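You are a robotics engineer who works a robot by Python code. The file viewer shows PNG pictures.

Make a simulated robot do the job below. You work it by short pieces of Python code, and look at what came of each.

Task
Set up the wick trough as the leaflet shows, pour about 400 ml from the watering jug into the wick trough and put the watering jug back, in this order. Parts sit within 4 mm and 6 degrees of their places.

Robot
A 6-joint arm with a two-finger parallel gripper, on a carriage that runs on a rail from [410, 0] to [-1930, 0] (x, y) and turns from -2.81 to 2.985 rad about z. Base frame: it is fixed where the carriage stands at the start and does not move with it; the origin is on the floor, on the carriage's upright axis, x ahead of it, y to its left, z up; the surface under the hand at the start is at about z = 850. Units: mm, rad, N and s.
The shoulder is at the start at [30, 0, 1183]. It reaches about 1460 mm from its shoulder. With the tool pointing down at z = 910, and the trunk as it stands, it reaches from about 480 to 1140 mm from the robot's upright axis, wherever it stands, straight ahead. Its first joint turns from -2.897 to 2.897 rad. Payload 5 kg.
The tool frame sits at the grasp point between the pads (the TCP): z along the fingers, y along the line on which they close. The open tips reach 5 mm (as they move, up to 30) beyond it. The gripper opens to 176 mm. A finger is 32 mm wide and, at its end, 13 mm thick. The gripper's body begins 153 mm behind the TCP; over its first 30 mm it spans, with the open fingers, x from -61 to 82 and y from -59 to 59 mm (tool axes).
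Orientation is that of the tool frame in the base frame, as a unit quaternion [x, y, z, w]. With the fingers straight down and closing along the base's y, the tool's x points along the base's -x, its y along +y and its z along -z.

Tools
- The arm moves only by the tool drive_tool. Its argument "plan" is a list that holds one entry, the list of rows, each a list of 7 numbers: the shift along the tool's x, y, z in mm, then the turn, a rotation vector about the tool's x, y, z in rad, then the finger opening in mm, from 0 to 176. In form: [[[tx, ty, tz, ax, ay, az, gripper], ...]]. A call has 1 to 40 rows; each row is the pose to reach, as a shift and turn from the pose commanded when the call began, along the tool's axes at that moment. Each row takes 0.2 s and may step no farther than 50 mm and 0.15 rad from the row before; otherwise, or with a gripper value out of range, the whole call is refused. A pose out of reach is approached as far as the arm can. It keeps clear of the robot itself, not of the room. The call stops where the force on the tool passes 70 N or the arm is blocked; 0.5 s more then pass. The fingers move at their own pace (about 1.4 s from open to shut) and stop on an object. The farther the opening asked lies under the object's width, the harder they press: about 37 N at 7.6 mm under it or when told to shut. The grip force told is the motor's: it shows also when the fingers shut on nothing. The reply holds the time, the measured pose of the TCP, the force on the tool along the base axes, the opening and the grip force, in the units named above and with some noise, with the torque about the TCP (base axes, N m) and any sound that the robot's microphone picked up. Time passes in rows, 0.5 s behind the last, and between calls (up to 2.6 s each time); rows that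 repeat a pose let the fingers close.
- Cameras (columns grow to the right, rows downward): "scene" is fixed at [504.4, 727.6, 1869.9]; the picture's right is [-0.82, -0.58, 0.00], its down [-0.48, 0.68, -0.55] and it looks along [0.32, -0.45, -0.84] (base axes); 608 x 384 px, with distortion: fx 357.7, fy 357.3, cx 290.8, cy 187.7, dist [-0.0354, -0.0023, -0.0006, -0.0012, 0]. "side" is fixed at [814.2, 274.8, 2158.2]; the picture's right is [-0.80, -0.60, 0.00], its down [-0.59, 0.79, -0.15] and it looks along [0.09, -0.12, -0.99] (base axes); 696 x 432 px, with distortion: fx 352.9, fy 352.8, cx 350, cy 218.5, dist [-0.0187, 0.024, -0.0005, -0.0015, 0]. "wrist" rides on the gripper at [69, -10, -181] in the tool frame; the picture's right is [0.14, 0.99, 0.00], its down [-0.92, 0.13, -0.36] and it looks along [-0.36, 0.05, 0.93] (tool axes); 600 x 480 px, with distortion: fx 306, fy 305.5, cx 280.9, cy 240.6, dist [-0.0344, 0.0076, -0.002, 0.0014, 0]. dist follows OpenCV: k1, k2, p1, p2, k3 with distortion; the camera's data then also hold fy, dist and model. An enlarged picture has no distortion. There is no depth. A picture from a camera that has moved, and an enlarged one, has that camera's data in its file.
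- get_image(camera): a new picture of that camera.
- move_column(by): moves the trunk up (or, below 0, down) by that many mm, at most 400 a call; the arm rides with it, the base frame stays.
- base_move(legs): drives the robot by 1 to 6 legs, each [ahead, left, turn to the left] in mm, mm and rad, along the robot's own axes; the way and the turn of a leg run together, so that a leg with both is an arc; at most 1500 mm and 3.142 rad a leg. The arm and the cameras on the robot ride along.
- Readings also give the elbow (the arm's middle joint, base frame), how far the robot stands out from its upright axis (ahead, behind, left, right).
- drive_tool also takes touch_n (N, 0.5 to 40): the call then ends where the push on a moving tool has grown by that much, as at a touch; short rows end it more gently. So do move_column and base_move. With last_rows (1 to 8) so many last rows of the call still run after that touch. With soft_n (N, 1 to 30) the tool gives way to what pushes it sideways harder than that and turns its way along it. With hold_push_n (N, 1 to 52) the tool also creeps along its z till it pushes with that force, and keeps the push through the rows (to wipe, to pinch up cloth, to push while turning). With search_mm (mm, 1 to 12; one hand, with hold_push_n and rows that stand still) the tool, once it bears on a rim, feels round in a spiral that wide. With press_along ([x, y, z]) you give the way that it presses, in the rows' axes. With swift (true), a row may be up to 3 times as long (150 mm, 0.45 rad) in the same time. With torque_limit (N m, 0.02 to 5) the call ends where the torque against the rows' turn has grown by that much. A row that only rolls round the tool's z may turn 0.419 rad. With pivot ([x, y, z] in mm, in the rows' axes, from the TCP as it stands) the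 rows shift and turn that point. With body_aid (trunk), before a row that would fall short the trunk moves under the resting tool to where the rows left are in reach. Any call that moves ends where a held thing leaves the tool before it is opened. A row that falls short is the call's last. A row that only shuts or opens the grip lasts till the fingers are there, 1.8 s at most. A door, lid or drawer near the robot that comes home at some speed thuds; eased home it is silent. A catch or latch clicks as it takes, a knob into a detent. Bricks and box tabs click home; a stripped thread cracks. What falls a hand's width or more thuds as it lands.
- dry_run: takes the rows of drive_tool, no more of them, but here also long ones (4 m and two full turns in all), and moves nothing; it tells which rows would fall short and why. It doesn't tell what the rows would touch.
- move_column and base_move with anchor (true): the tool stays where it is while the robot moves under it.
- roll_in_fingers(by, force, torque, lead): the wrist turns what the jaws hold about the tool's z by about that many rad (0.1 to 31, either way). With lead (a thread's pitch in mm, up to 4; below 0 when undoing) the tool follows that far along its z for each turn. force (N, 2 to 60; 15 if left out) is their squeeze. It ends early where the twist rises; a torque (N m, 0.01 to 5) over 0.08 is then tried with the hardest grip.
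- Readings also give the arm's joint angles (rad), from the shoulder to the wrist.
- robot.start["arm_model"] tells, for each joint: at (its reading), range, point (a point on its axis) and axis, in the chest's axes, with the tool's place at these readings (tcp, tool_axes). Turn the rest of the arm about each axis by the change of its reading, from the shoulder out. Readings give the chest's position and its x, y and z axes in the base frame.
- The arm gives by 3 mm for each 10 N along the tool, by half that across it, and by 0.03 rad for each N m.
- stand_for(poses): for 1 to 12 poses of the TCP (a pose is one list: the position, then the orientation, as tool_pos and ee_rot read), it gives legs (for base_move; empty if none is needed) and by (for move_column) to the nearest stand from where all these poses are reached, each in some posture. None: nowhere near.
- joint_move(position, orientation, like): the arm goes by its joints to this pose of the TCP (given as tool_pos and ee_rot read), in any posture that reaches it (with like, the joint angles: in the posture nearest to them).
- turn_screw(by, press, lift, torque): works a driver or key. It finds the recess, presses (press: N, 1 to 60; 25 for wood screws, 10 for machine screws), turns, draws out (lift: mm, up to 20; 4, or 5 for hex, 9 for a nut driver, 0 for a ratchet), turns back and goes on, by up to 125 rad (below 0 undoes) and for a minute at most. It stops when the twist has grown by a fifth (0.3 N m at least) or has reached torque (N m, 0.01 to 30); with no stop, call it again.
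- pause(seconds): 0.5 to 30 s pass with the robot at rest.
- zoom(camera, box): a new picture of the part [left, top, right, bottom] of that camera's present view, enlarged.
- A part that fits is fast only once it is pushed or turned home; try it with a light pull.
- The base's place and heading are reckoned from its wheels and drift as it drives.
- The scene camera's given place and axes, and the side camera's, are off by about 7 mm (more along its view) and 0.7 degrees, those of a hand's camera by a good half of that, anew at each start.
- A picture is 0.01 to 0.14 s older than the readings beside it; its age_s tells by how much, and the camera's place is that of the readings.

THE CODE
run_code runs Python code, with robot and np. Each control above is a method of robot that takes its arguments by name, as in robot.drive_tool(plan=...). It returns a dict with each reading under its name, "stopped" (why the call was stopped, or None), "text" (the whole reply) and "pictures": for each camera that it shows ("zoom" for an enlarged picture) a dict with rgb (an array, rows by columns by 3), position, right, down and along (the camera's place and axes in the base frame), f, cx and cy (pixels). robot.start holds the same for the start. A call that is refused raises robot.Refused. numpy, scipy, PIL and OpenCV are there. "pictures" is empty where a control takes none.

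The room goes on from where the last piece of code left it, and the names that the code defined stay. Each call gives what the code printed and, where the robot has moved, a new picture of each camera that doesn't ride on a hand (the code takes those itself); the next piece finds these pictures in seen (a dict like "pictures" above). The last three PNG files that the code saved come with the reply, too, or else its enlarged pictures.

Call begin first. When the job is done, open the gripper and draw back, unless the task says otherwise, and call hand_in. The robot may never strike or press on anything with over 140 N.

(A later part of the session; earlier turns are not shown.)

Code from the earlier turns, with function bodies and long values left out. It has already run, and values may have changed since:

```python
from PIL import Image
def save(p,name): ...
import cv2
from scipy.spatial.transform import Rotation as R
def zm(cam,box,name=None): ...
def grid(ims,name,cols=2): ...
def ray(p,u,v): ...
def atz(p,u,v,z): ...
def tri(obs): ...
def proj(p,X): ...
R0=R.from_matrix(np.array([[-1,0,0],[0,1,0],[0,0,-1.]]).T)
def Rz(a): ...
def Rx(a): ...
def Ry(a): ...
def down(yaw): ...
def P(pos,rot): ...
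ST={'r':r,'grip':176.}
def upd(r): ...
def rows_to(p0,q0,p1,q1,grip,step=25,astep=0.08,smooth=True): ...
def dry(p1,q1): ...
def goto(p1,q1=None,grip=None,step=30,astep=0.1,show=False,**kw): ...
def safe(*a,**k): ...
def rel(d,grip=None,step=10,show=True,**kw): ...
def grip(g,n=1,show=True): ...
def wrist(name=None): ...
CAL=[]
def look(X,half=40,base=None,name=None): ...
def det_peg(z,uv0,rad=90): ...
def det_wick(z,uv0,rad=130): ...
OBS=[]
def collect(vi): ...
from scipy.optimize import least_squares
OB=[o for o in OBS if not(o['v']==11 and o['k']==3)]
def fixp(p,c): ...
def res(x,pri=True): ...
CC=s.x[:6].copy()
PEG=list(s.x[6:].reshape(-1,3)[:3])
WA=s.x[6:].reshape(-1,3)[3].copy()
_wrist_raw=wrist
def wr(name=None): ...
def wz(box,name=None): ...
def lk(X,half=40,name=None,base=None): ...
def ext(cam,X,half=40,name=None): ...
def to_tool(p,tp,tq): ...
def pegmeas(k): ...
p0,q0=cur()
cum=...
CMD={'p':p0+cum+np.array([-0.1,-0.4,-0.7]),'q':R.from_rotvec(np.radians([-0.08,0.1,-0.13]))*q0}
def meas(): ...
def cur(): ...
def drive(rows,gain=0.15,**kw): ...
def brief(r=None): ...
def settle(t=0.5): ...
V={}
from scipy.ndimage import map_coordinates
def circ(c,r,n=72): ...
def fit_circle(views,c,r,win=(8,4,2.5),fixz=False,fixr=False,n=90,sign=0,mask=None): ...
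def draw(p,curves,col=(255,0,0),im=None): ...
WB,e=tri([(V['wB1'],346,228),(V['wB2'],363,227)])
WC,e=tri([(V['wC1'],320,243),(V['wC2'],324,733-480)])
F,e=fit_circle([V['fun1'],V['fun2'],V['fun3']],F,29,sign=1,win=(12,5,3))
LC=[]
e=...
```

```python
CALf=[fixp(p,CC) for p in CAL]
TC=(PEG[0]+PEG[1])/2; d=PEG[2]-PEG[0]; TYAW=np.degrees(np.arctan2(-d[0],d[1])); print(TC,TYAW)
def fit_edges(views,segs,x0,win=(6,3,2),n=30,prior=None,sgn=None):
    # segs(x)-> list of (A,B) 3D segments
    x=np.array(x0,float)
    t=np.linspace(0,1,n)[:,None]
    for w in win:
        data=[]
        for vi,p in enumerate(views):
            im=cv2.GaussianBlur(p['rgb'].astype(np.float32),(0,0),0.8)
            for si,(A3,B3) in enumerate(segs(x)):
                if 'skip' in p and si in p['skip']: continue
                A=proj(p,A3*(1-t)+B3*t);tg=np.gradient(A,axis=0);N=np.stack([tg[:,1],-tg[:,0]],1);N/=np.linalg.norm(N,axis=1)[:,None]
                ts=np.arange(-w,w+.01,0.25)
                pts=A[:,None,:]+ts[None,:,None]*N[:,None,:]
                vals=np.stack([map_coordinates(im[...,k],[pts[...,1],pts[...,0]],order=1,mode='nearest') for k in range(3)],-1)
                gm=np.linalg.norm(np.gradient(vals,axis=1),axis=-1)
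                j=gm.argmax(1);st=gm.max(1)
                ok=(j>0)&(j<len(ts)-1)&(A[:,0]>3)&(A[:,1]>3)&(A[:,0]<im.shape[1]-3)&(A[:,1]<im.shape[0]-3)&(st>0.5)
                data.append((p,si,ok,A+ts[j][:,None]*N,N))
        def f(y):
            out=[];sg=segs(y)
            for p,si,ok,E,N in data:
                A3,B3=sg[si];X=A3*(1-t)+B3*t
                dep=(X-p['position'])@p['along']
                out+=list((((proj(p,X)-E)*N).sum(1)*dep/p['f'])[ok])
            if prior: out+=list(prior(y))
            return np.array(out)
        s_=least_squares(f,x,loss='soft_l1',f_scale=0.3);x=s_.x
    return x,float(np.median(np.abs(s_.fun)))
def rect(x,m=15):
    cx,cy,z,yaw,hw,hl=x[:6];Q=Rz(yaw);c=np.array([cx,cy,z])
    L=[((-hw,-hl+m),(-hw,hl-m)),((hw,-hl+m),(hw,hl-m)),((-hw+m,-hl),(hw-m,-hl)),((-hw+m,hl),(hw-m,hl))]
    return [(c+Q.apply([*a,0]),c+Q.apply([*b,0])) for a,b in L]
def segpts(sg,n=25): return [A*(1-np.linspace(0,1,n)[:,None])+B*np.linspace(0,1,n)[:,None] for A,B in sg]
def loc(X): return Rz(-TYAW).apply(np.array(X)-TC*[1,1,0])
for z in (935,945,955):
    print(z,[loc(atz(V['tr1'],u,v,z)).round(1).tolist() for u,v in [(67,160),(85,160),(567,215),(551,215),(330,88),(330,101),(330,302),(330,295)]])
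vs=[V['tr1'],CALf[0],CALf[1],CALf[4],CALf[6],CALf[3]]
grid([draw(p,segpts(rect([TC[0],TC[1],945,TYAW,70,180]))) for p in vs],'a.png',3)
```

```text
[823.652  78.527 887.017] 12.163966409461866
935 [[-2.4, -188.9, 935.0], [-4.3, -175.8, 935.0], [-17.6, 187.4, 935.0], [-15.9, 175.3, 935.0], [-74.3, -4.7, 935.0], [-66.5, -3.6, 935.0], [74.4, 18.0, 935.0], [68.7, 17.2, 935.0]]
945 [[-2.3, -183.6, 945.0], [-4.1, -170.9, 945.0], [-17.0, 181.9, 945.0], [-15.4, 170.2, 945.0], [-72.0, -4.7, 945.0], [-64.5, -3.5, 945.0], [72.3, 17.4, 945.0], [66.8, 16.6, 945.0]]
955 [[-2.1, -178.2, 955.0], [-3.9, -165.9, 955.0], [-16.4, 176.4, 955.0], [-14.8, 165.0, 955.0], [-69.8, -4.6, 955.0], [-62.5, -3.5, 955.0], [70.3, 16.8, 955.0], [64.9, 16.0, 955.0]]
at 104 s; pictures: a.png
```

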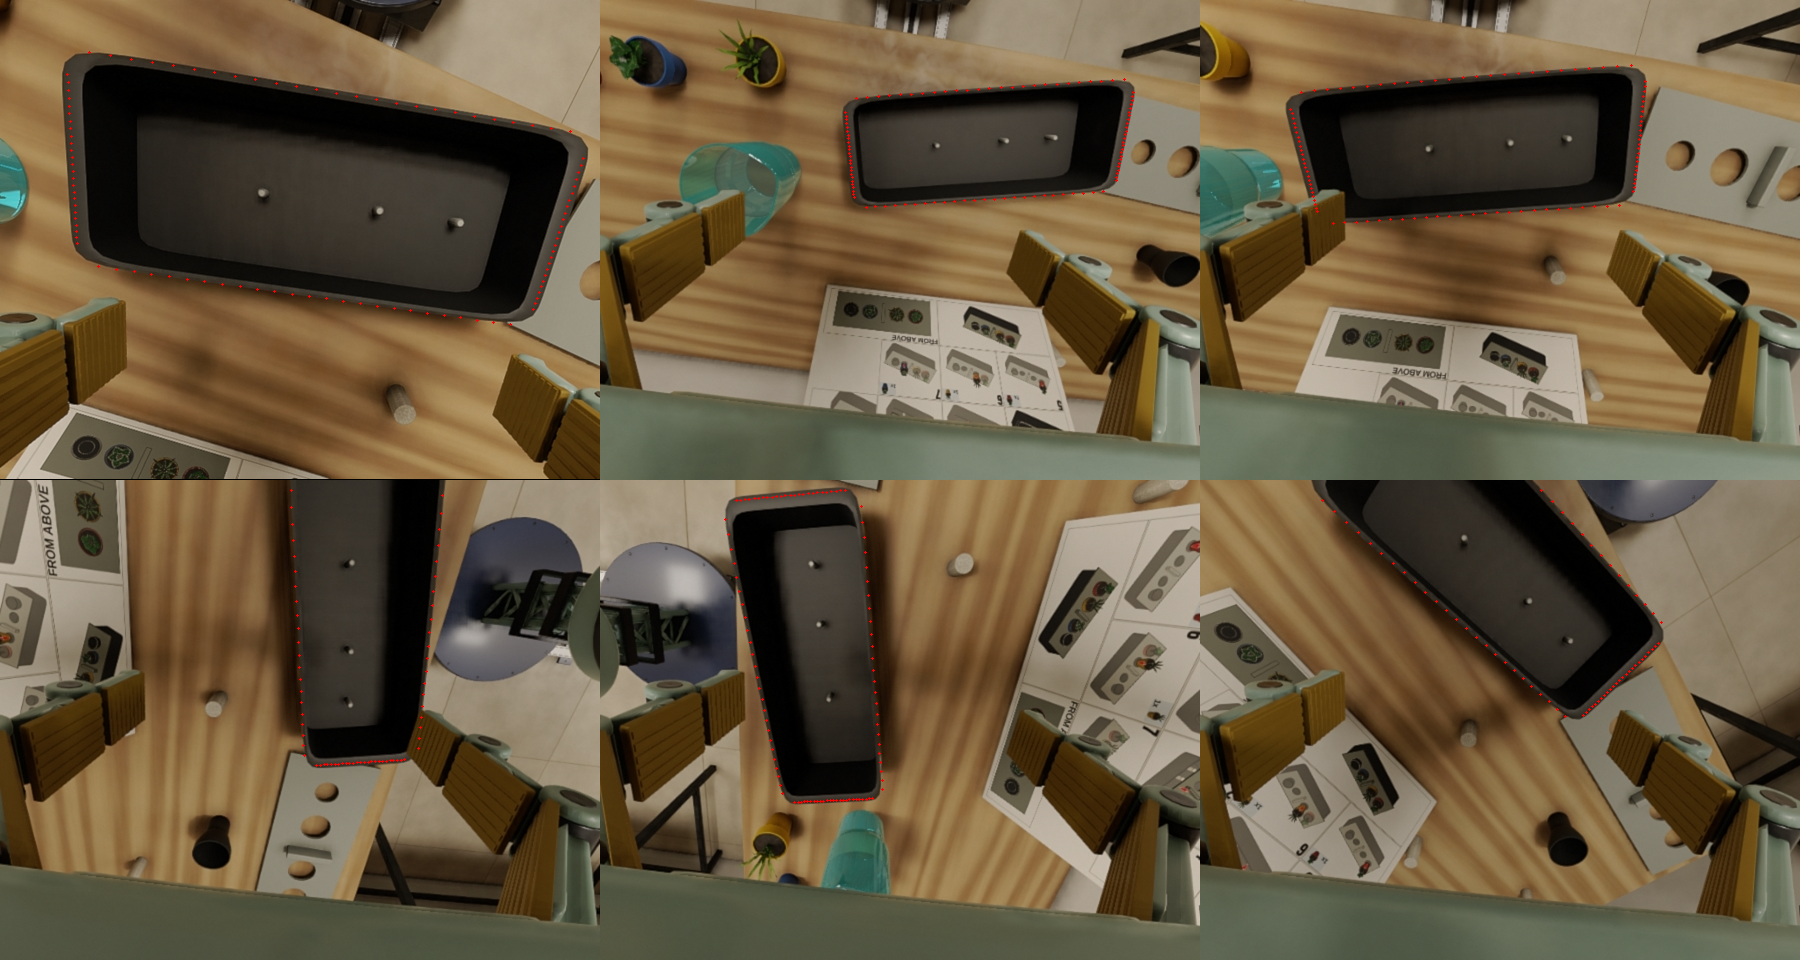

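```python
QW=down(TYAW-90)
safe([900,300,1040],down(-30),grip=50)
safe([WA[0],WA[1],975],QW,grip=50);settle()
z=lk([WA[0],WA[1],902],40,'a.png');uv=proj(z,[WA[0],WA[1],902])[0];d=det_wick(z,uv);print(d)
for zz in (900,902,905): print(fit_circle([z],atz(z,d[0],d[1],zz),11,fixz=True))
brief()
```

```text
(311.1144714355469, 225.68966674804688, ((311.1144714355469, 225.68966674804688), (151.23072814941406, 183.966064453125), 177.45970153808594))
(array([979.427, 226.194, 900.   ,  11.018]), 0.19449068319511287)
(array([979.303, 226.806, 902.   ,  11.05 ]), 0.1756899427255802)
(array([979.03 , 227.561, 905.   ,  11.016]), 0.1959487733764918)
t 108.7 pos [978.  225.1 974.5] cmd [978.4 224.4 974.9] rpy [ -0.09  -0.07 -77.98] F [0.4, -0.7, -0.3] mF [-0.34, -0.17, -0.19] T [0.03, 0.01, 0.04] open 50.0 gf 0.1
at 109 s; pictures: scene, side, a.png
```

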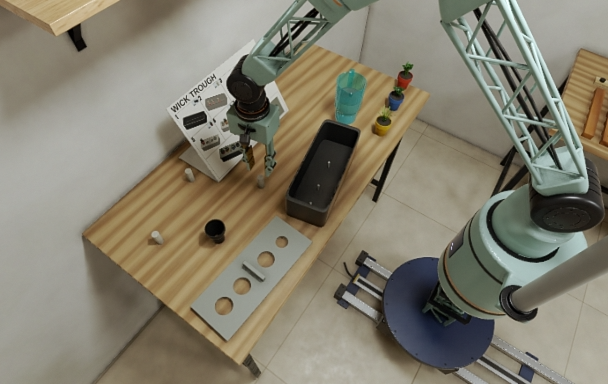

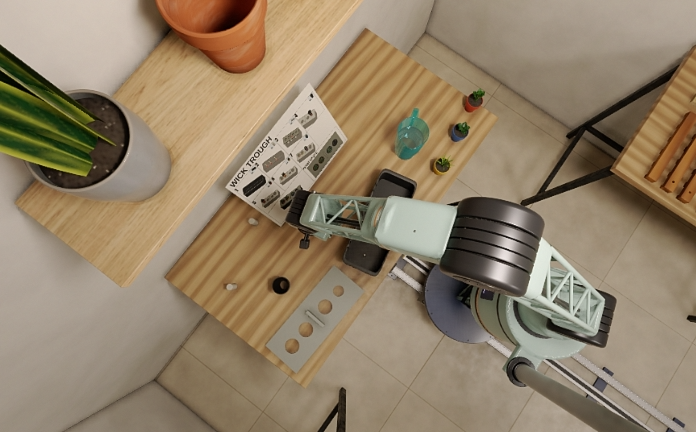

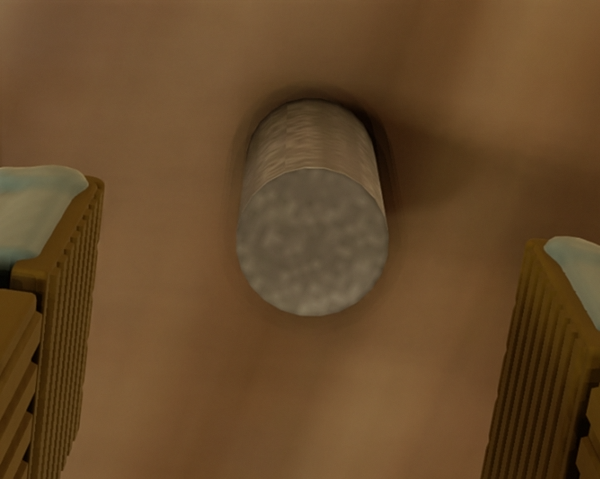

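```python
mt=np.array([o['pose'][1].inv().apply(o['p']['position']-o['pose'][0]) for o in OBS]);print(mt.mean(0),mt.std(0))
def camM(p):
    M=np.stack([p['right'],p['down'],p['along']],1);U,_,Vt=np.linalg.svd(M);return U@Vt
mr=R.concatenate([o['pose'][1].inv()*R.from_matrix(camM(o['p'])) for o in OBS]);MR=mr.mean();print(MR.as_matrix().T,np.degrees((MR.inv()*mr).as_rotvec()).std(0))
MT=mt.mean(0)
OB2=[];TH=[]
for i,(yaw,zz,dx,dy) in enumerate([(-78,945,0,0),(-123,950,0,0),(-123,1000,15,0),(-33,945,0,10),(12,945,0,0),(12,990,-40,0),(12,960,50,0),(57,945,0,0),(102,945,0,0),(102,1000,0,40),(147,950,0,0),(60,1000,0,-40),(-20,1020,0,0),(-78,960,0,-50)]):
    safe([WA[0]+dx,WA[1]+dy,zz],down(yaw),grip=60);settle(0.7)
    X=[WA[0],WA[1]+1,902]
    b=wr();u,v=proj(b,X)[0];zr=zm('wrist',[u-50,v-40,u+50,v+40]);z=fixp(zr,CC)
    x,e=fit_circle([z],X,11,fixz=True,fixr=True,win=(16,8,3))
    uv=proj(z,x[:3])[0]
    OB2.append(dict(v=100+i,k=3,p={kk:vv for kk,vv in zr.items() if kk!='rgb'},u=uv[0],w=uv[1],pose=meas(),cmd=cur()))
    TH.append(draw(z,[circ(x[:3],11,36)])[90:390,150:450]);print(yaw,x.round(2),round(e,2),(meas()[0]-cur()[0]).round(1))
grid(TH,'a.png',5)
```

```text
[  68.614   -9.777 -181.071] [1.026 0.821 0.809]
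[[ 0.138  0.99  -0.   ]
 [-0.923  0.129 -0.362]
 [-0.359  0.05   0.932]] [0.082 0.08  0.064]
-78 [979.61 224.02 902.    11.  ] 0.15 [-0.4  1.7 -0.3]
-123 [977.91 225.71 902.    11.  ] 0.17 [-1.3 -1.  -0.1]
-123 [978.01 226.08 902.    11.  ] 0.21 [ 0.1  0.7 -0.2]
-33 [978.26 225.05 902.    11.  ] 0.15 [-0.1 -0.3  1.4]
12 [979.37 224.85 902.    11.  ] 0.15 [-1.1  0.2 -0.5]
12 [977.61 225.58 902.    11.  ] 0.22 [-0.9 -0.6 -1.2]
12 [979.14 225.12 902.    11.  ] 0.13 [-1.1  0.6  0. ]
57 [977.78 225.75 902.    11.  ] 0.15 [0.2 0.3 0. ]
102 [977.61 224.97 902.    11.  ] 0.16 [-0.  -0.1  0. ]
102 [978.54 225.   902.    11.  ] 0.24 [ 0.9  0.7 -0.2]
147 [978.13 225.53 902.    11.  ] 0.18 [ 0.3 -0.5  0.1]
60 [979.63 225.55 902.    11.  ] 0.19 [-1.6 -0.3  0. ]
-20 [979.31 225.01 902.    11.  ] 0.21 [-0.  -1.4  1.1]
-78 [978.06 225.65 902.    11.  ] 0.13 [ 0.2 -0.4 -1. ]
at 150 s; pictures: scene, side, a.png
```

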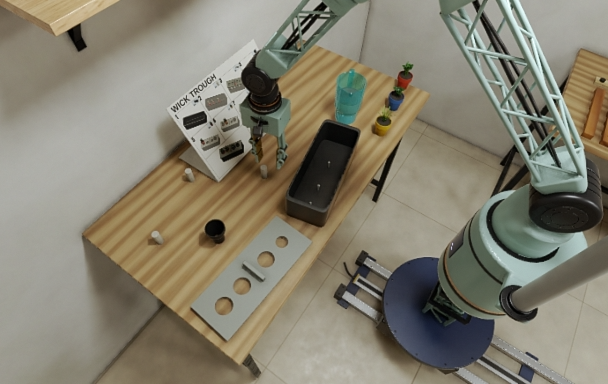

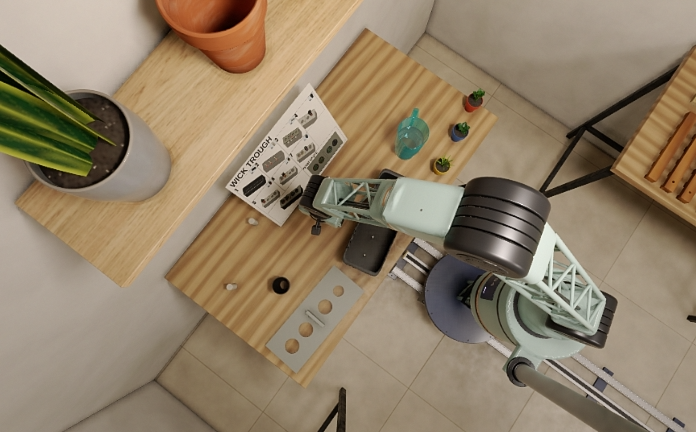

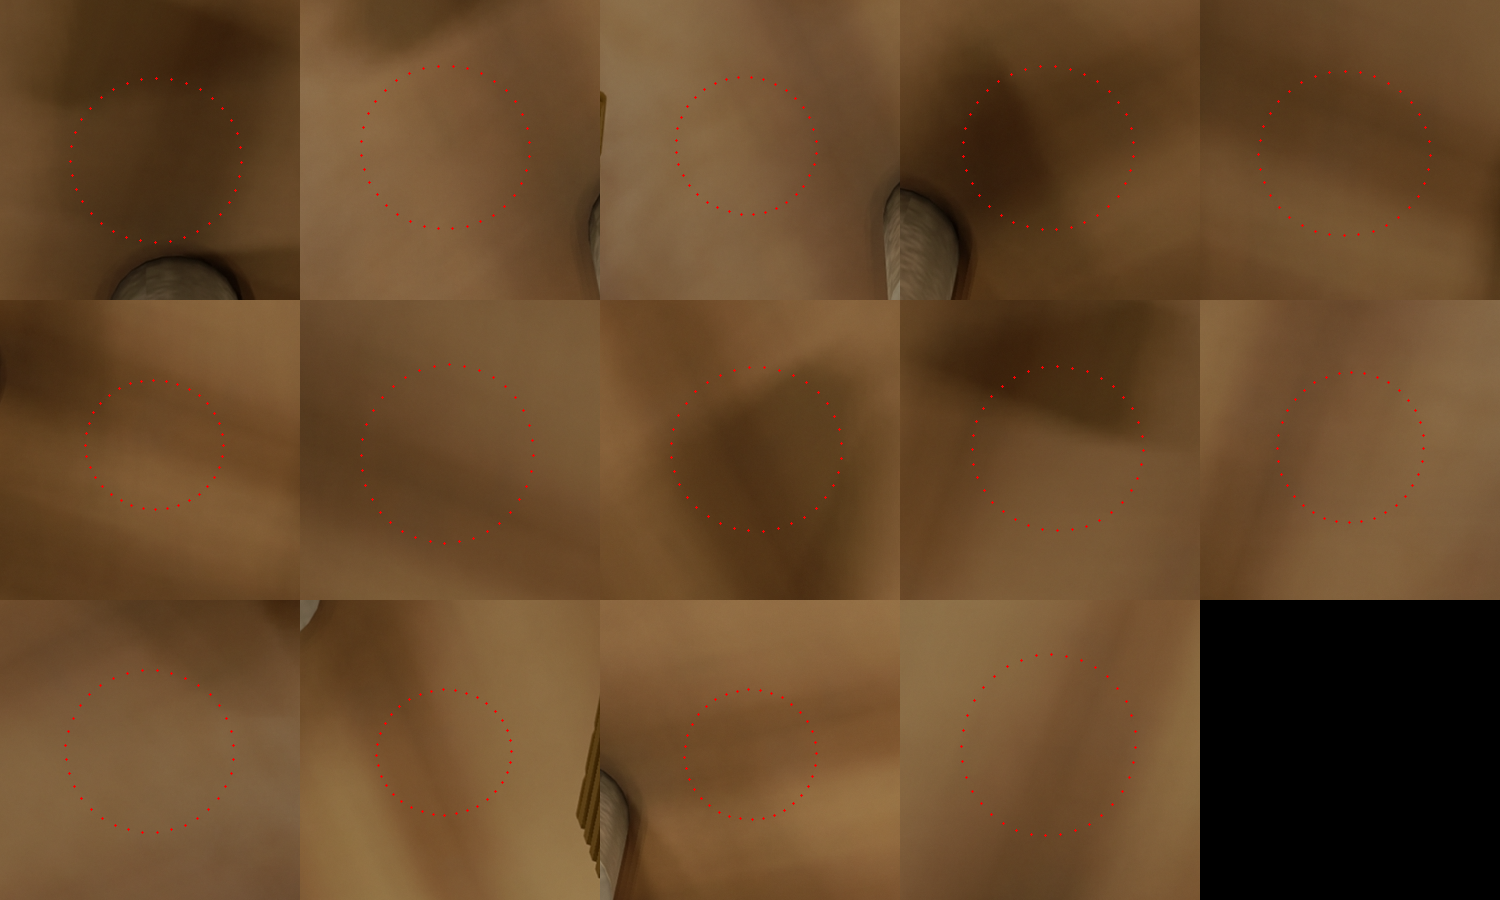

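```python
brief()
safe([WA[0],WA[1]-30,1020],down(-78),grip=100);settle()
b=wr()
a=ext('scene',[980,200,880],35)
grid([b,a],'a.png')
s0=robot.start['pictures']['scene']['rgb'].astype(int);s1=robot.get_image(camera='scene')['pictures']['scene']['rgb'].astype(int)
Image.fromarray(cv2.resize(np.clip(np.abs(s1-s0)*3,0,255).astype(np.uint8),None,fx=2,fy=2)).save('b.png')
```

```text
t 150.5 pos [978.7 173.8 958.8] cmd [978.5 174.2 959.8] rpy [  0.11   0.23 -77.98] F [-0.2, -0.8, -0.3] mF [-0.06, 0.38, -0.35] T [-0.02, -0.02, 0.01] open 60.0 gf 0.1
at 152 s; pictures: scene, side, a.png, b.png
```

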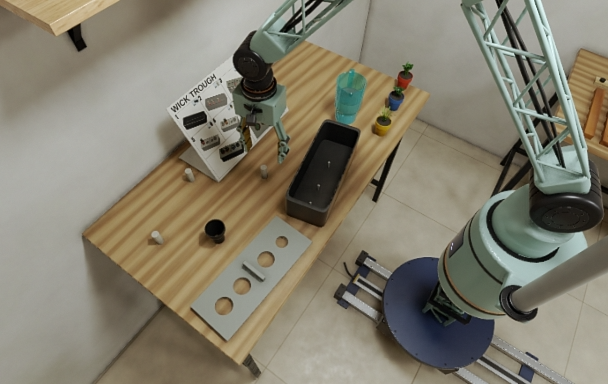

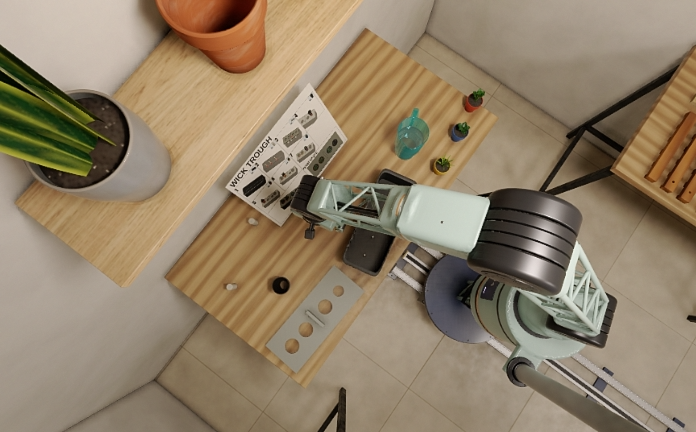

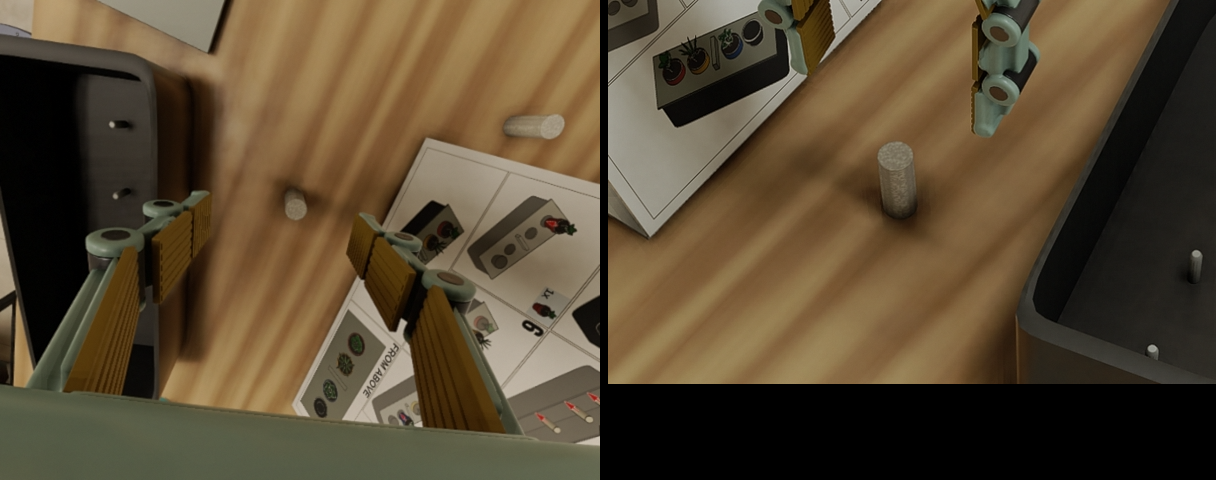

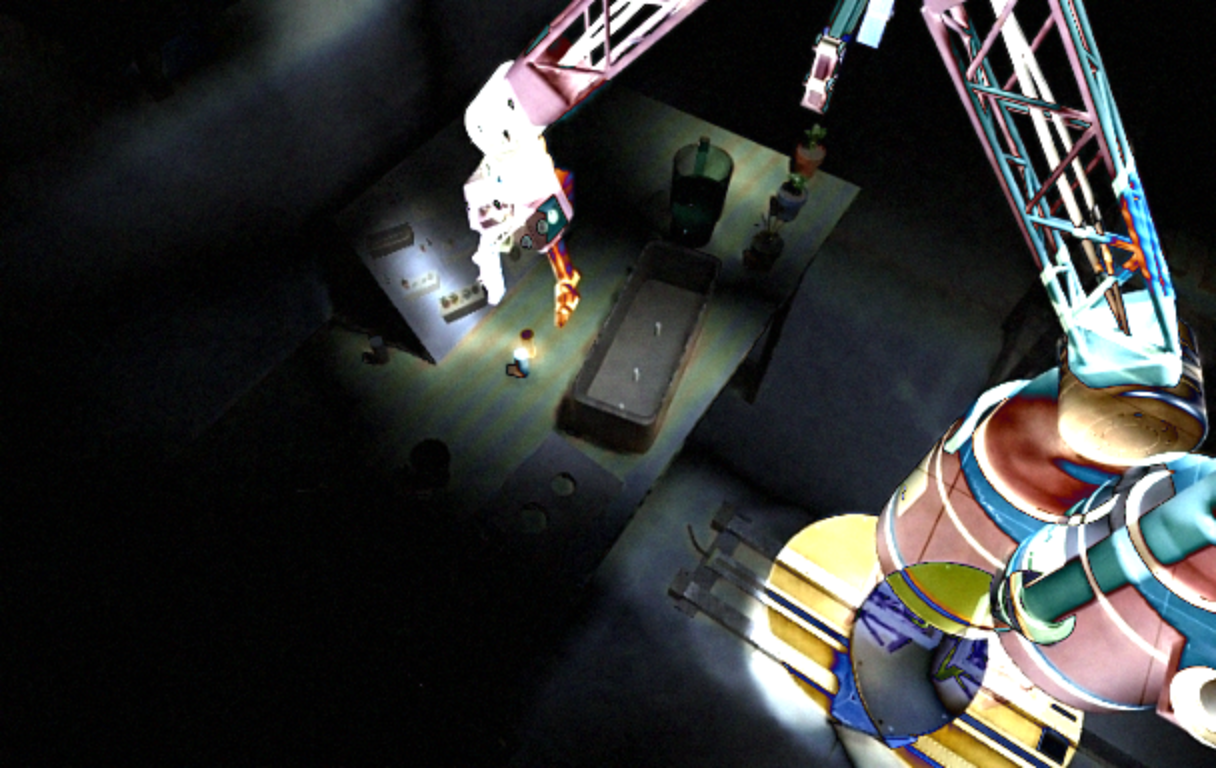

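```python
WA=atz(b,295,210,902);z=lk(WA,40);x,e=fit_circle([z],WA,11,fixz=True,fixr=True,win=(16,8,3));WA=x[:3];print(WA,e)
OB2=[];TH=[]
for i,(yaw,zz,dx,dy) in enumerate([(-78,950,0,0),(-123,955,0,0),(-123,1000,15,0),(-33,950,0,10),(12,950,0,0),(12,990,-40,0),(12,960,40,0),(57,950,0,0),(102,950,0,0),(102,1000,0,40),(147,955,0,0),(60,1000,0,-40),(-20,1020,0,0),(-78,960,0,-50)]):
    safe([WA[0]+dx,WA[1]+dy,zz],down(yaw),grip=60);settle(0.7)
    X=[WA[0],WA[1],902]
    b=wr();u,v=proj(b,X)[0];zr=zm('wrist',[u-50,v-40,u+50,v+40]);z=fixp(zr,CC)
    x,e=fit_circle([z],X,11,fixz=True,fixr=True,win=(20,8,3))
    uv=proj(z,x[:3])[0]
    OB2.append(dict(v=100+i,k=4,p={kk:vv for kk,vv in zr.items() if kk!='rgb'},u=uv[0],w=uv[1],pose=meas(),cmd=cur()))
    TH.append(draw(z,[circ(x[:3],11,36)])[90:390,150:450]);print(yaw,x.round(2),round(e,2),(meas()[0]-cur()[0]).round(1))
grid(TH,'a.png',5)
```

```text
[998.383 184.905 902.   ] 0.05646476099561278
-78 [997.85 184.52 902.    11.  ] 0.07 [-0.1  0.3  0.3]
-123 [997.26 185.21 902.    11.  ] 0.1 [-0.8  0.4 -1. ]
-123 [995.88 184.23 902.    11.  ] 0.17 [-0.2  0.8  0.3]
-33 [997.36 185.8  902.    11.  ] 0.03 [-1.3 -0.3 -0.1]
12 [996.4  187.47 902.    11.  ] 0.07 [-0.4  0.5 -0. ]
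12 [996.47 185.76 902.    11.  ] 0.04 [-0.2 -0.1  0.1]
12 [997.48 186.42 902.    11.  ] 0.1 [-0.   0.1 -0.1]
57 [997.73 186.51 902.    11.  ] 0.03 [ 1.1  0.6 -0.1]
102 [996.58 186.2  902.    11.  ] 0.17 [-0.7  0.9  0.3]
102 [997.02 186.16 902.    11.  ] 0.2 [ 0.1 -1.2  0. ]
147 [995.74 186.53 902.    11.  ] 0.06 [ 1.  -0.3 -0.9]
60 [997.16 186.01 902.    11.  ] 0.12 [-0.2 -0.6 -0.2]
-20 [997.94 185.82 902.    11.  ] 0.04 [ 0.8 -0.   1.5]
-78 [996.07 185.71 902.    11.  ] 0.05 [ 0.3  0.3 -0.1]
at 194 s; pictures: scene, side, a.png
```

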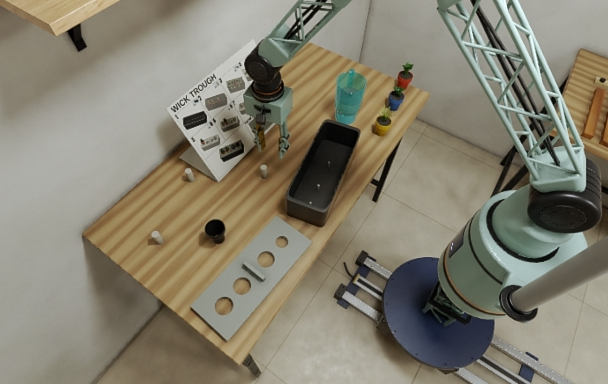

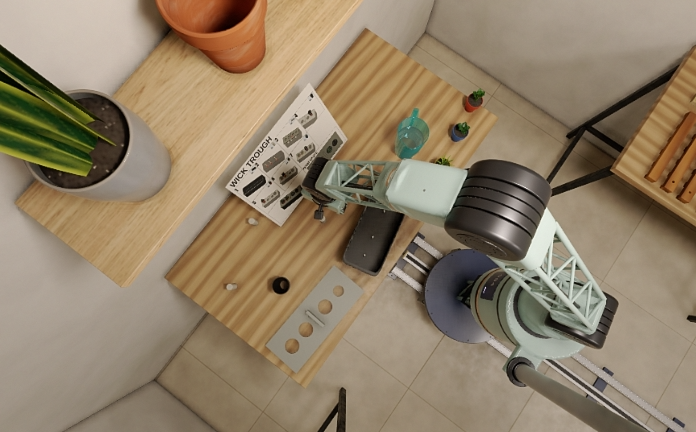

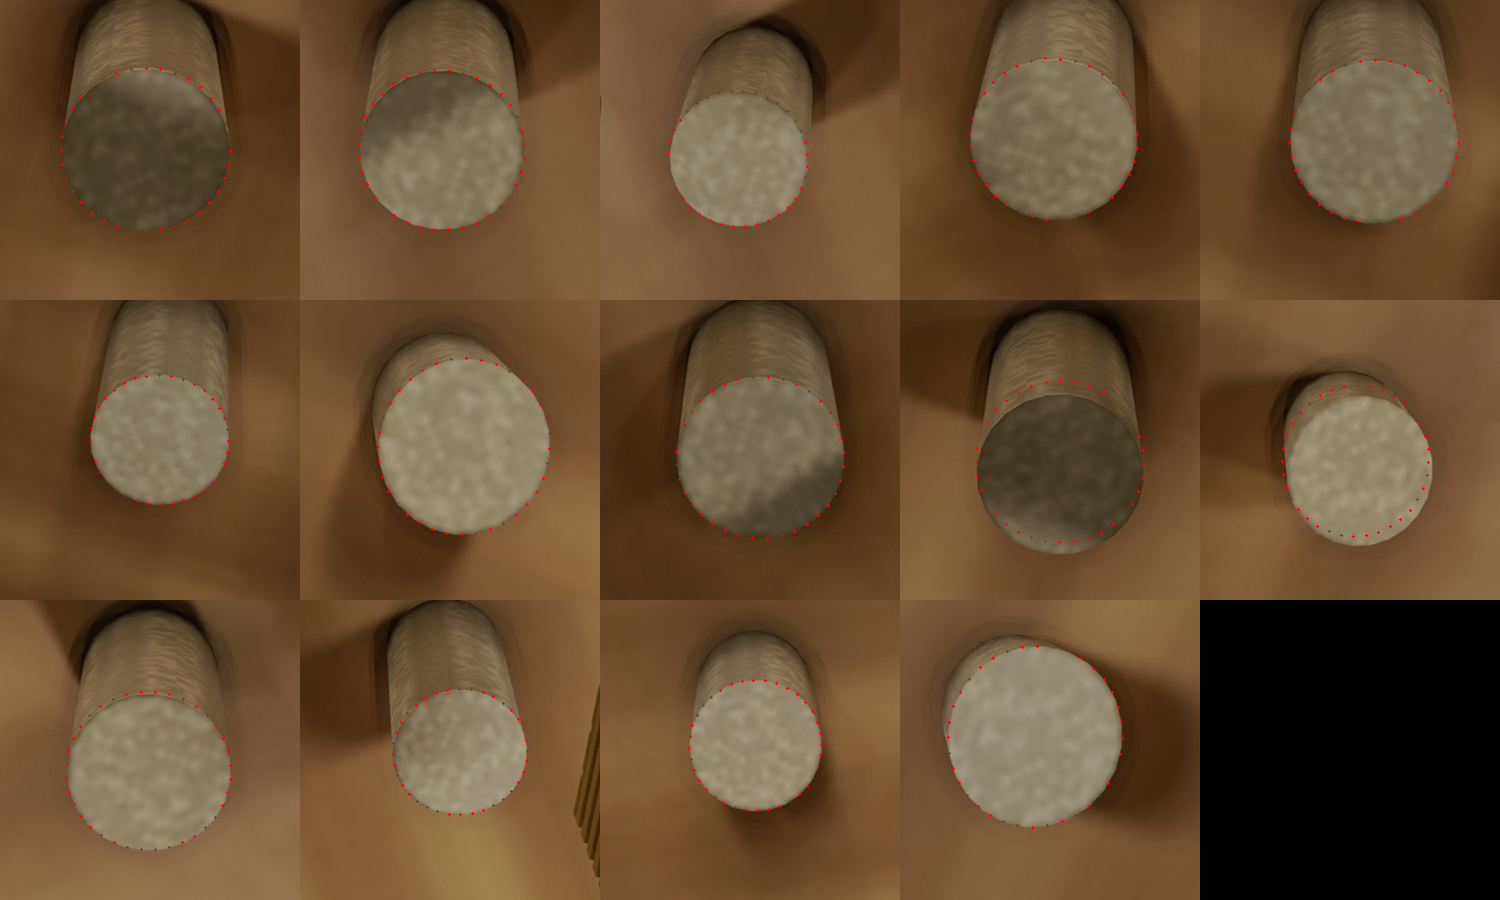

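```python
OB2[8]['w']+=12.5;OB2[8]['u']-=0.5;OB2[9]['u']+=3.5;OB2[9]['w']+=9.5;OB2[10]['w']+=2
MT=np.array([68.8,-9.8,-181.05])
def from_pose(p,pose):
    q=dict(p);tp,tq=pose
    q['position']=tp+tq.apply(MT);q['right'],q['down'],q['along']=(tq*MR).as_matrix().T
    return q
def avgp(o):
    a=o['p'];b=from_pose(a,o['pose']);q=dict(a)
    for k in ('position','right','down','along'): q[k]=(np.array(a[k])+b[k])/2
    return q
for mode in ('raw','avg','cmd'):
    OO=[dict(o,p=(o['p'] if mode=='raw' else avgp(o))) for o in OB]+[dict(o,p=(o['p'] if mode=='raw' else avgp(o) if mode=='avg' else from_pose(o['p'],o['cmd']))) for o in OB2]
    def res2(x,pri=True):
        c=x[:6];X=x[6:].reshape(-1,3);out=[]
        for o in OO:
            q=fixp(o['p'],c);uv=proj(q,X[o['k']])[0]
            dep=(X[o['k']]-q['position'])@q['along']
            out+=list((uv-[o['u'],o['w']])*dep/q['f']*(1 if o['k']==4 or not pri else 0.5))
        if pri: out+=list(c[:3]/4*0.4)+list(c[3:]/0.007*0.4)+[(X[3,2]-X[4,2])*5]
        return np.array(out)
    x0=np.r_[CC,np.array(PEG+[[978.4,224.3,904],WA]).ravel()]
    s2=least_squares(res2,x0,x_scale=np.r_[1,1,1,.003,.003,.003,np.ones(15)])
    e=res2(s2.x,False).reshape(-1,2)
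    print(mode,s2.x[:3],np.degrees(s2.x[3:6]),'rms',e[:len(OB)].std(),e[len(OB):].std());print(s2.x[6:].reshape(-1,3))
    if mode=='cmd': print(e[len(OB):].round(2))
```

```text
raw [ 0.672  1.624 -0.879] [-0.02  -0.164 -0.301] rms 0.6515416289164837 0.6197201026254163
[[834.098  27.748 885.656]
 [812.395 128.8   885.763]
 [797.194 199.674 885.734]
 [979.246 224.866 903.455]
 [996.593 186.018 903.454]]
avg [ 0.354  1.969 -1.174] [ 0.002 -0.086 -0.329] rms 0.4035255664390499 0.48946386721155727
[[834.021  28.002 885.629]
 [812.196 129.084 885.671]
 [796.896 200.055 885.558]
 [979.082 225.288 903.823]
 [996.517 186.446 903.822]]
cmd [ 0.07   1.849 -1.243] [-0.017 -0.065 -0.267] rms 0.4132686703280972 0.3457837552219765
[[833.927  27.999 885.575]
 [812.187 129.117 885.644]
 [796.948 200.115 885.556]
 [979.141 225.145 904.003]
 [996.402 186.681 904.002]]
[[-0.07 -0.29]
 [-0.27  0.03]
 [-0.43 -0.79]
 [-0.42  0.39]
 [ 0.22  0.42]
 [-0.11 -0.08]
 [ 0.27  0.27]
 [ 0.37  0.09]
 [-0.   -0.21]
 [ 0.14 -0.45]
 [ 0.6  -0.26]
 [-0.25  0.37]
 [-0.14  0.44]
 [-0.66 -0.08]]
at 194 s; pictures: none, as the robot has not moved
```

```python
CC=s2.x[:6].copy();PEG=list(s2.x[6:].reshape(-1,3)[:3]);WA=s2.x[6:].reshape(-1,3)[4].copy()
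TC=(PEG[0]+PEG[1])/2; d=PEG[2]-PEG[0]; TYAW=np.degrees(np.arctan2(-d[0],d[1])); print(TC,TYAW)
QW=down(TYAW-90)
def wr(name=None):
    p=fixp(from_pose(_wrist_raw(name),cur()),CC);p['tool']=cur();return p
def wz(box,name=None):
    p=fixp(from_pose(zm('wrist',box,name),cur()),CC);p['tool']=cur();return p
def find_wick(X,half=45):
    z=lk(X,half);best=None
    for dx in (-3,0,3):
        for dy in (-3,0,3):
            x,e=fit_circle([z],np.array(X)+[dx,dy,0],11,fixz=True,fixr=True,win=(14,6,3))
            sc=edge_score(z,x[:3],11)
            if best is None or sc>best[0]: best=(sc,x[:3],e)
    return best[1],best[0],z
def edge_score(p,c,r):
    im=cv2.GaussianBlur(p['rgb'].astype(np.float32),(0,0),0.8)
    A=proj(p,circ(c,r-0.25,90));B=proj(p,circ(c,r+0.25,90))
    f=lambda Q:np.stack([map_coordinates(im[...,k],[Q[:,1],Q[:,0]],order=1,mode='nearest') for k in range(3)],-1)
    return float(np.median(np.linalg.norm(f(A)-f(B),axis=1)))
safe([WA[0],WA[1],950],QW,grip=50);settle()
X,sc,z=find_wick(WA);print(X,sc)
assert np.linalg.norm(X-WA)<2
safe([WA[0],WA[1],905],QW,step=12,touch_n=5);settle()
X,sc,z2=find_wick(WA);print(X,sc)
assert np.linalg.norm(X-WA)<2
grip(16,3)
z3=lk(WA,50)
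grid([draw(z,[circ(WA,11,36)]),draw(z2,[circ(WA,11,36)]),draw(z3,[circ(WA,11,36)])],'a.png',3)
```

```text
[823.057  78.558 885.609] 12.125465995061443
[997.375 186.561 904.002] 19.626691818237305
[996.108 186.526 904.002] 23.807592391967773
t 199.8 pos [997.7 186.1 906.1] cmd [996.6 186.6 905.2] rpy [ -0.14   0.18 -77.91] F [-0.5, 0.0, 0.2] mF [0.11, -0.11, -0.07] T [0.02, 0.01, 0.02] open 21.5 gf 21.7
at 200 s; pictures: scene, side, a.png
```

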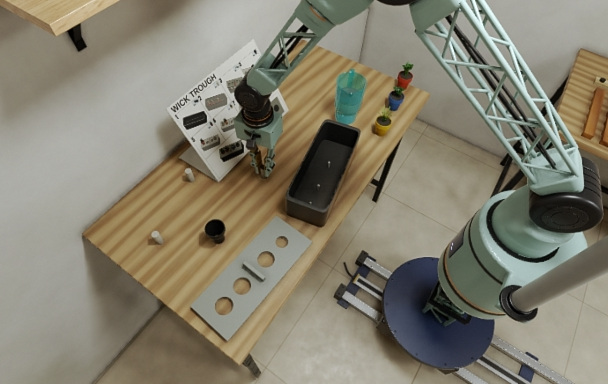

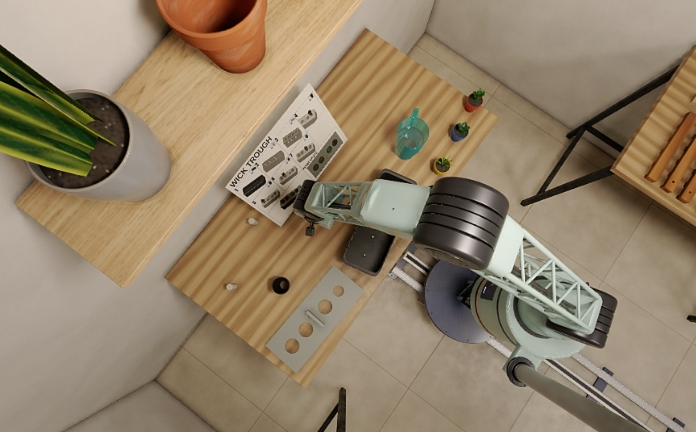

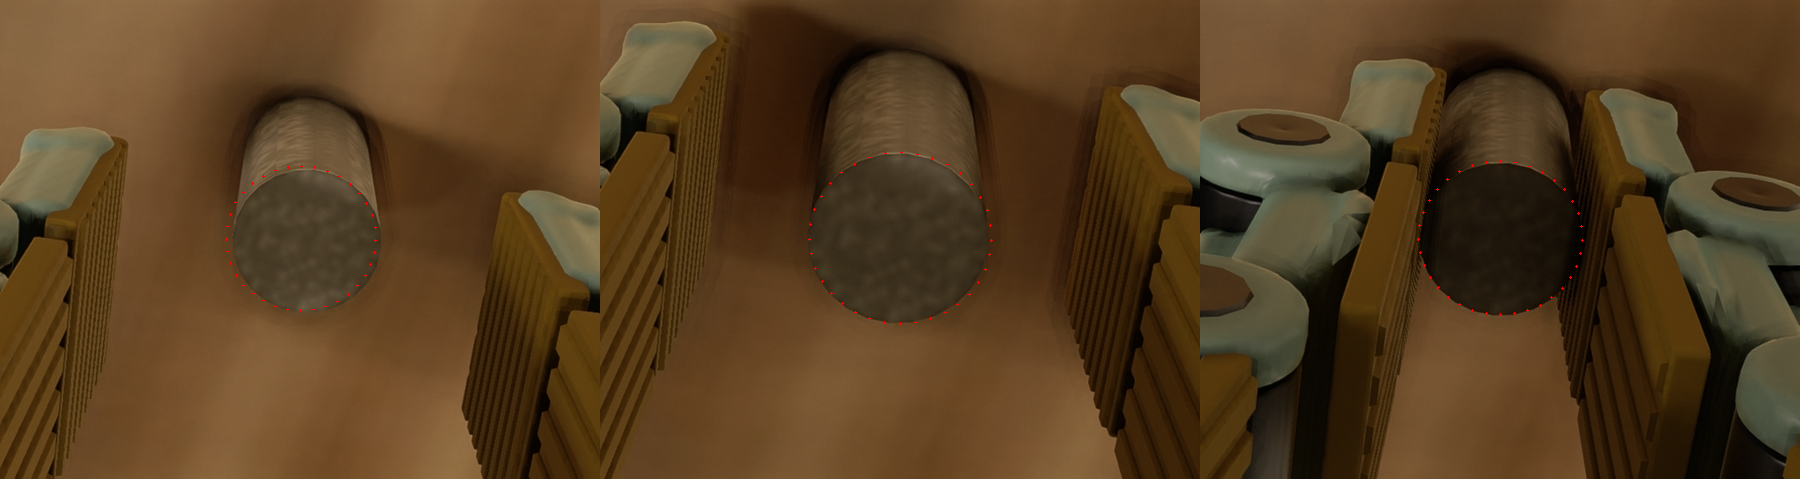

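```python
GZ=cur()[0][2]-850   # wick bottom under TCP
safe([WA[0],WA[1],1035],QW,step=20)
safe([PEG[0][0],PEG[0][1],1035],QW,step=25)
safe([PEG[0][0],PEG[0][1],995],QW,step=15);settle(0.7)
def hand_and_peg(k,name='a.png'):
    tp,tq=cur()
    top=tp+np.array([0,0,54-GZ])
    z=lk(tp+[0,0,-40],45)
    x,e=fit_circle([z],top,11,fixz=True,fixr=True,win=(10,5,3))
    uv=proj(z,PEG[k])[0];d=det_peg(z,uv,20);pp=atz(z,d[0],d[1],PEG[k][2])
    print('wick top - tcp',(x[:3]-tp).round(2),round(e,2),'peg seen',pp.round(2),'stored',PEG[k].round(2),'peg-wick',(pp-x[:3])[:2].round(2))
    im=draw(z,[circ(x[:3],11,36),circ(x[:3]-[0,0,54],11,36),circ(pp,2.3,12)])
    grid([z,im],name)
    return x[:3],pp
w,pp=hand_and_peg(0);brief()
```

```text
wick top - tcp [ 0.03 -0.02 -1.17] 0.09 peg seen [831.89  29.31 885.57] stored [833.93  28.   885.57] peg-wick [-1.98  1.37]
t 206.7 pos [833.4  27.7 994.6] cmd [833.8  28.  994.9] rpy [  0.32  -0.03 -77.98] F [0.7, -0.1, -0.1] mF [-0.16, -0.07, -0.12] T [0.01, 0.0, -0.02] open 21.5 gf 21.4
at 207 s; pictures: scene, side, a.png
```

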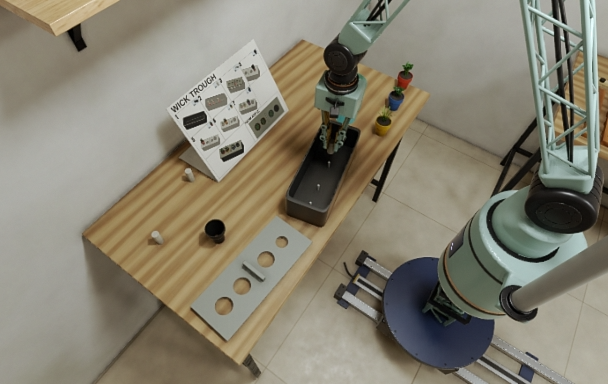

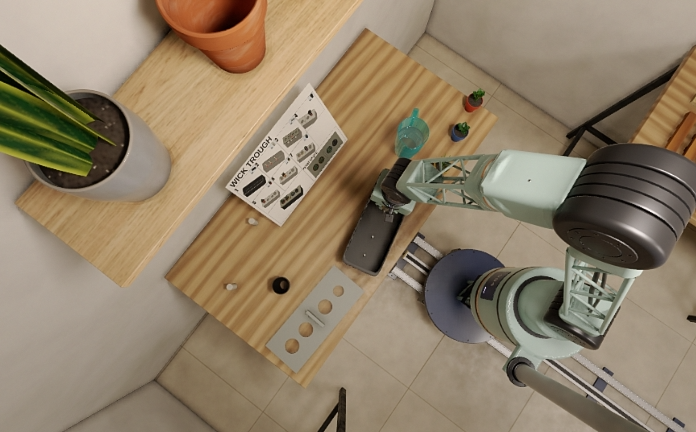

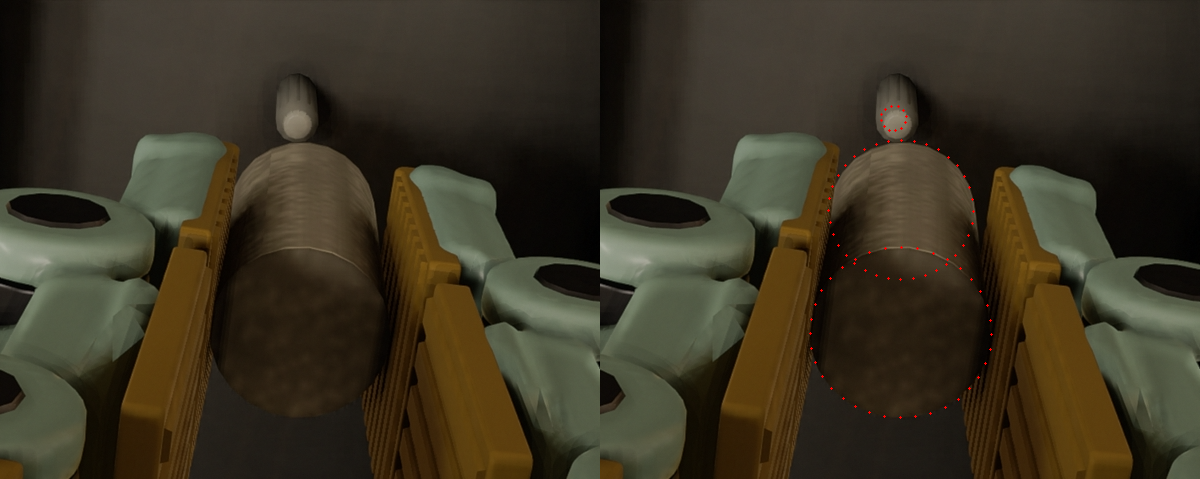

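```python
def find_peg(z,X):
    best=None
    for dx in (-2,-1,0,1,2):
        for dy in (-2,-1,0,1,2):
            x,e=fit_circle([z],np.array(X)+[dx,dy,0],2.5,fixz=True,fixr=True,win=(5,3),sign=-1,n=36)
            im=z['rgb'].astype(np.float32).mean(2)
            Q=proj(z,np.vstack([circ(x[:3],2.1,24),circ(x[:3],1.2,12)]));val=map_coordinates(im,[Q[:,1],Q[:,0]],order=1).mean()
            if best is None or val>best[0]: best=(val,x[:3])
    return best[1]
def hand_and_peg(k):
    tp,tq=cur()
    top=tp+np.array([0,0,54-GZ])
    z=lk(tp+[0,0,-45],40)
    x,e=fit_circle([z],top,11,fixz=True,fixr=True,win=(10,5,3))
    pp=find_peg(z,PEG[k])
    print('wick top - tcp',(x[:3]-tp).round(2),round(e,2),'peg seen',pp.round(2),'stored',PEG[k].round(2),'peg-wick',(pp-x[:3])[:2].round(2))
    im=draw(z,[circ(x[:3],11,36),circ(x[:3]-[0,0,54],11,36),circ(pp,2.5,12)])
    return x[:3],pp,im
w,pp,i1=hand_and_peg(0)
safe([PEG[0][0],PEG[0][1]-8,975],QW,step=10);settle(1)
w,pp,i2=hand_and_peg(0)
grid([i1,i2],'a.png')
```

```text
wick top - tcp [ 0.   -0.06 -1.17] 0.07 peg seen [832.87  28.43 885.57] stored [833.93  28.   885.57] peg-wick [-0.96  0.53]
wick top - tcp [ 0.01 -0.08 -1.17] 0.08 peg seen [833.55  28.22 885.57] stored [833.93  28.   885.57] peg-wick [-0.55  8.43]
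at 209 s; pictures: scene, side, a.png
```

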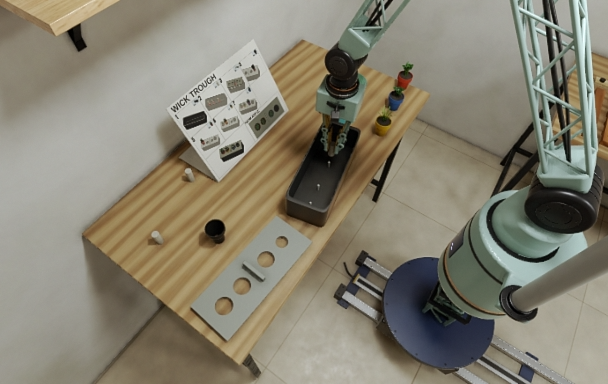

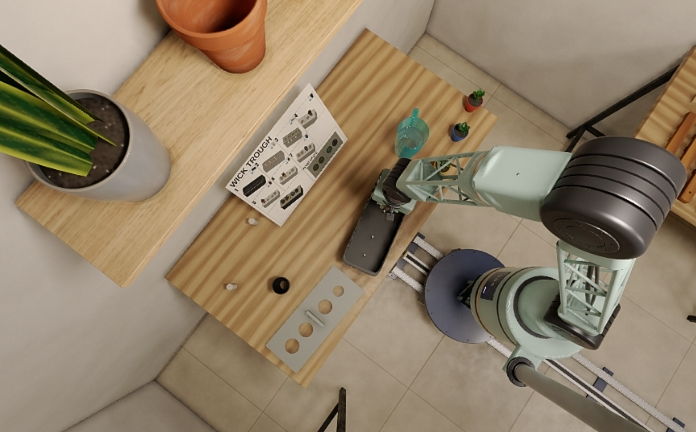

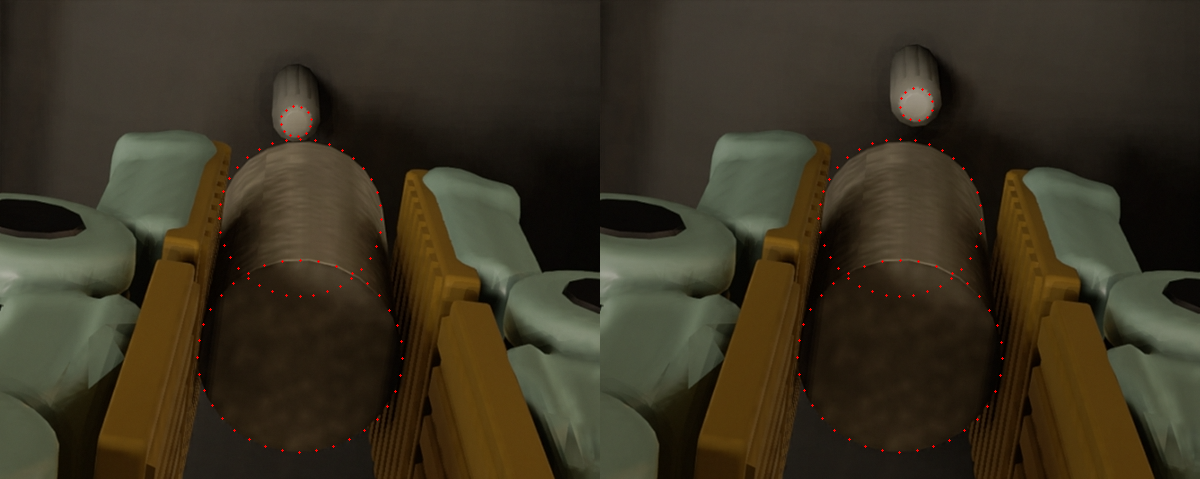

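```python
safe([833.2,28.3,950],QW,step=8);settle()
r=goto([833.2,28.3,903],QW,step=2,touch_n=4,show=True)
print('wick bottom z',cur()[0][2]-GZ)
brief(settle(1))
z=lk(cur()[0]+[0,0,-30],55,'a.png')
```

```text
t 216.2 pos [833.2  27.1 910.7] cmd [833.2  28.3 910.7] rpy [  0.32  -0.03 -77.98] F [-0.1, 0.3, 0.6] mF None T [-0.01, 0.03, 0.01] open 21.5 gf 21.5
   >> ["stopped in row 24: the force on the tool changed by as much as was asked; the commanded pose now lies on the row's line, as far along as the tool got"]
wick bottom z 855.5333854166666
t 217.2 pos [833.2  27.2 910.7] cmd [833.2  28.3 910.7] rpy [  0.32  -0.03 -77.98] F [-0.7, -1.1, 0.1] mF [-0.01, -0.27, 0.13] T [-0.02, 0.0, -0.01] open 21.5 gf 21.3
at 217 s; pictures: scene, side, a.png
```

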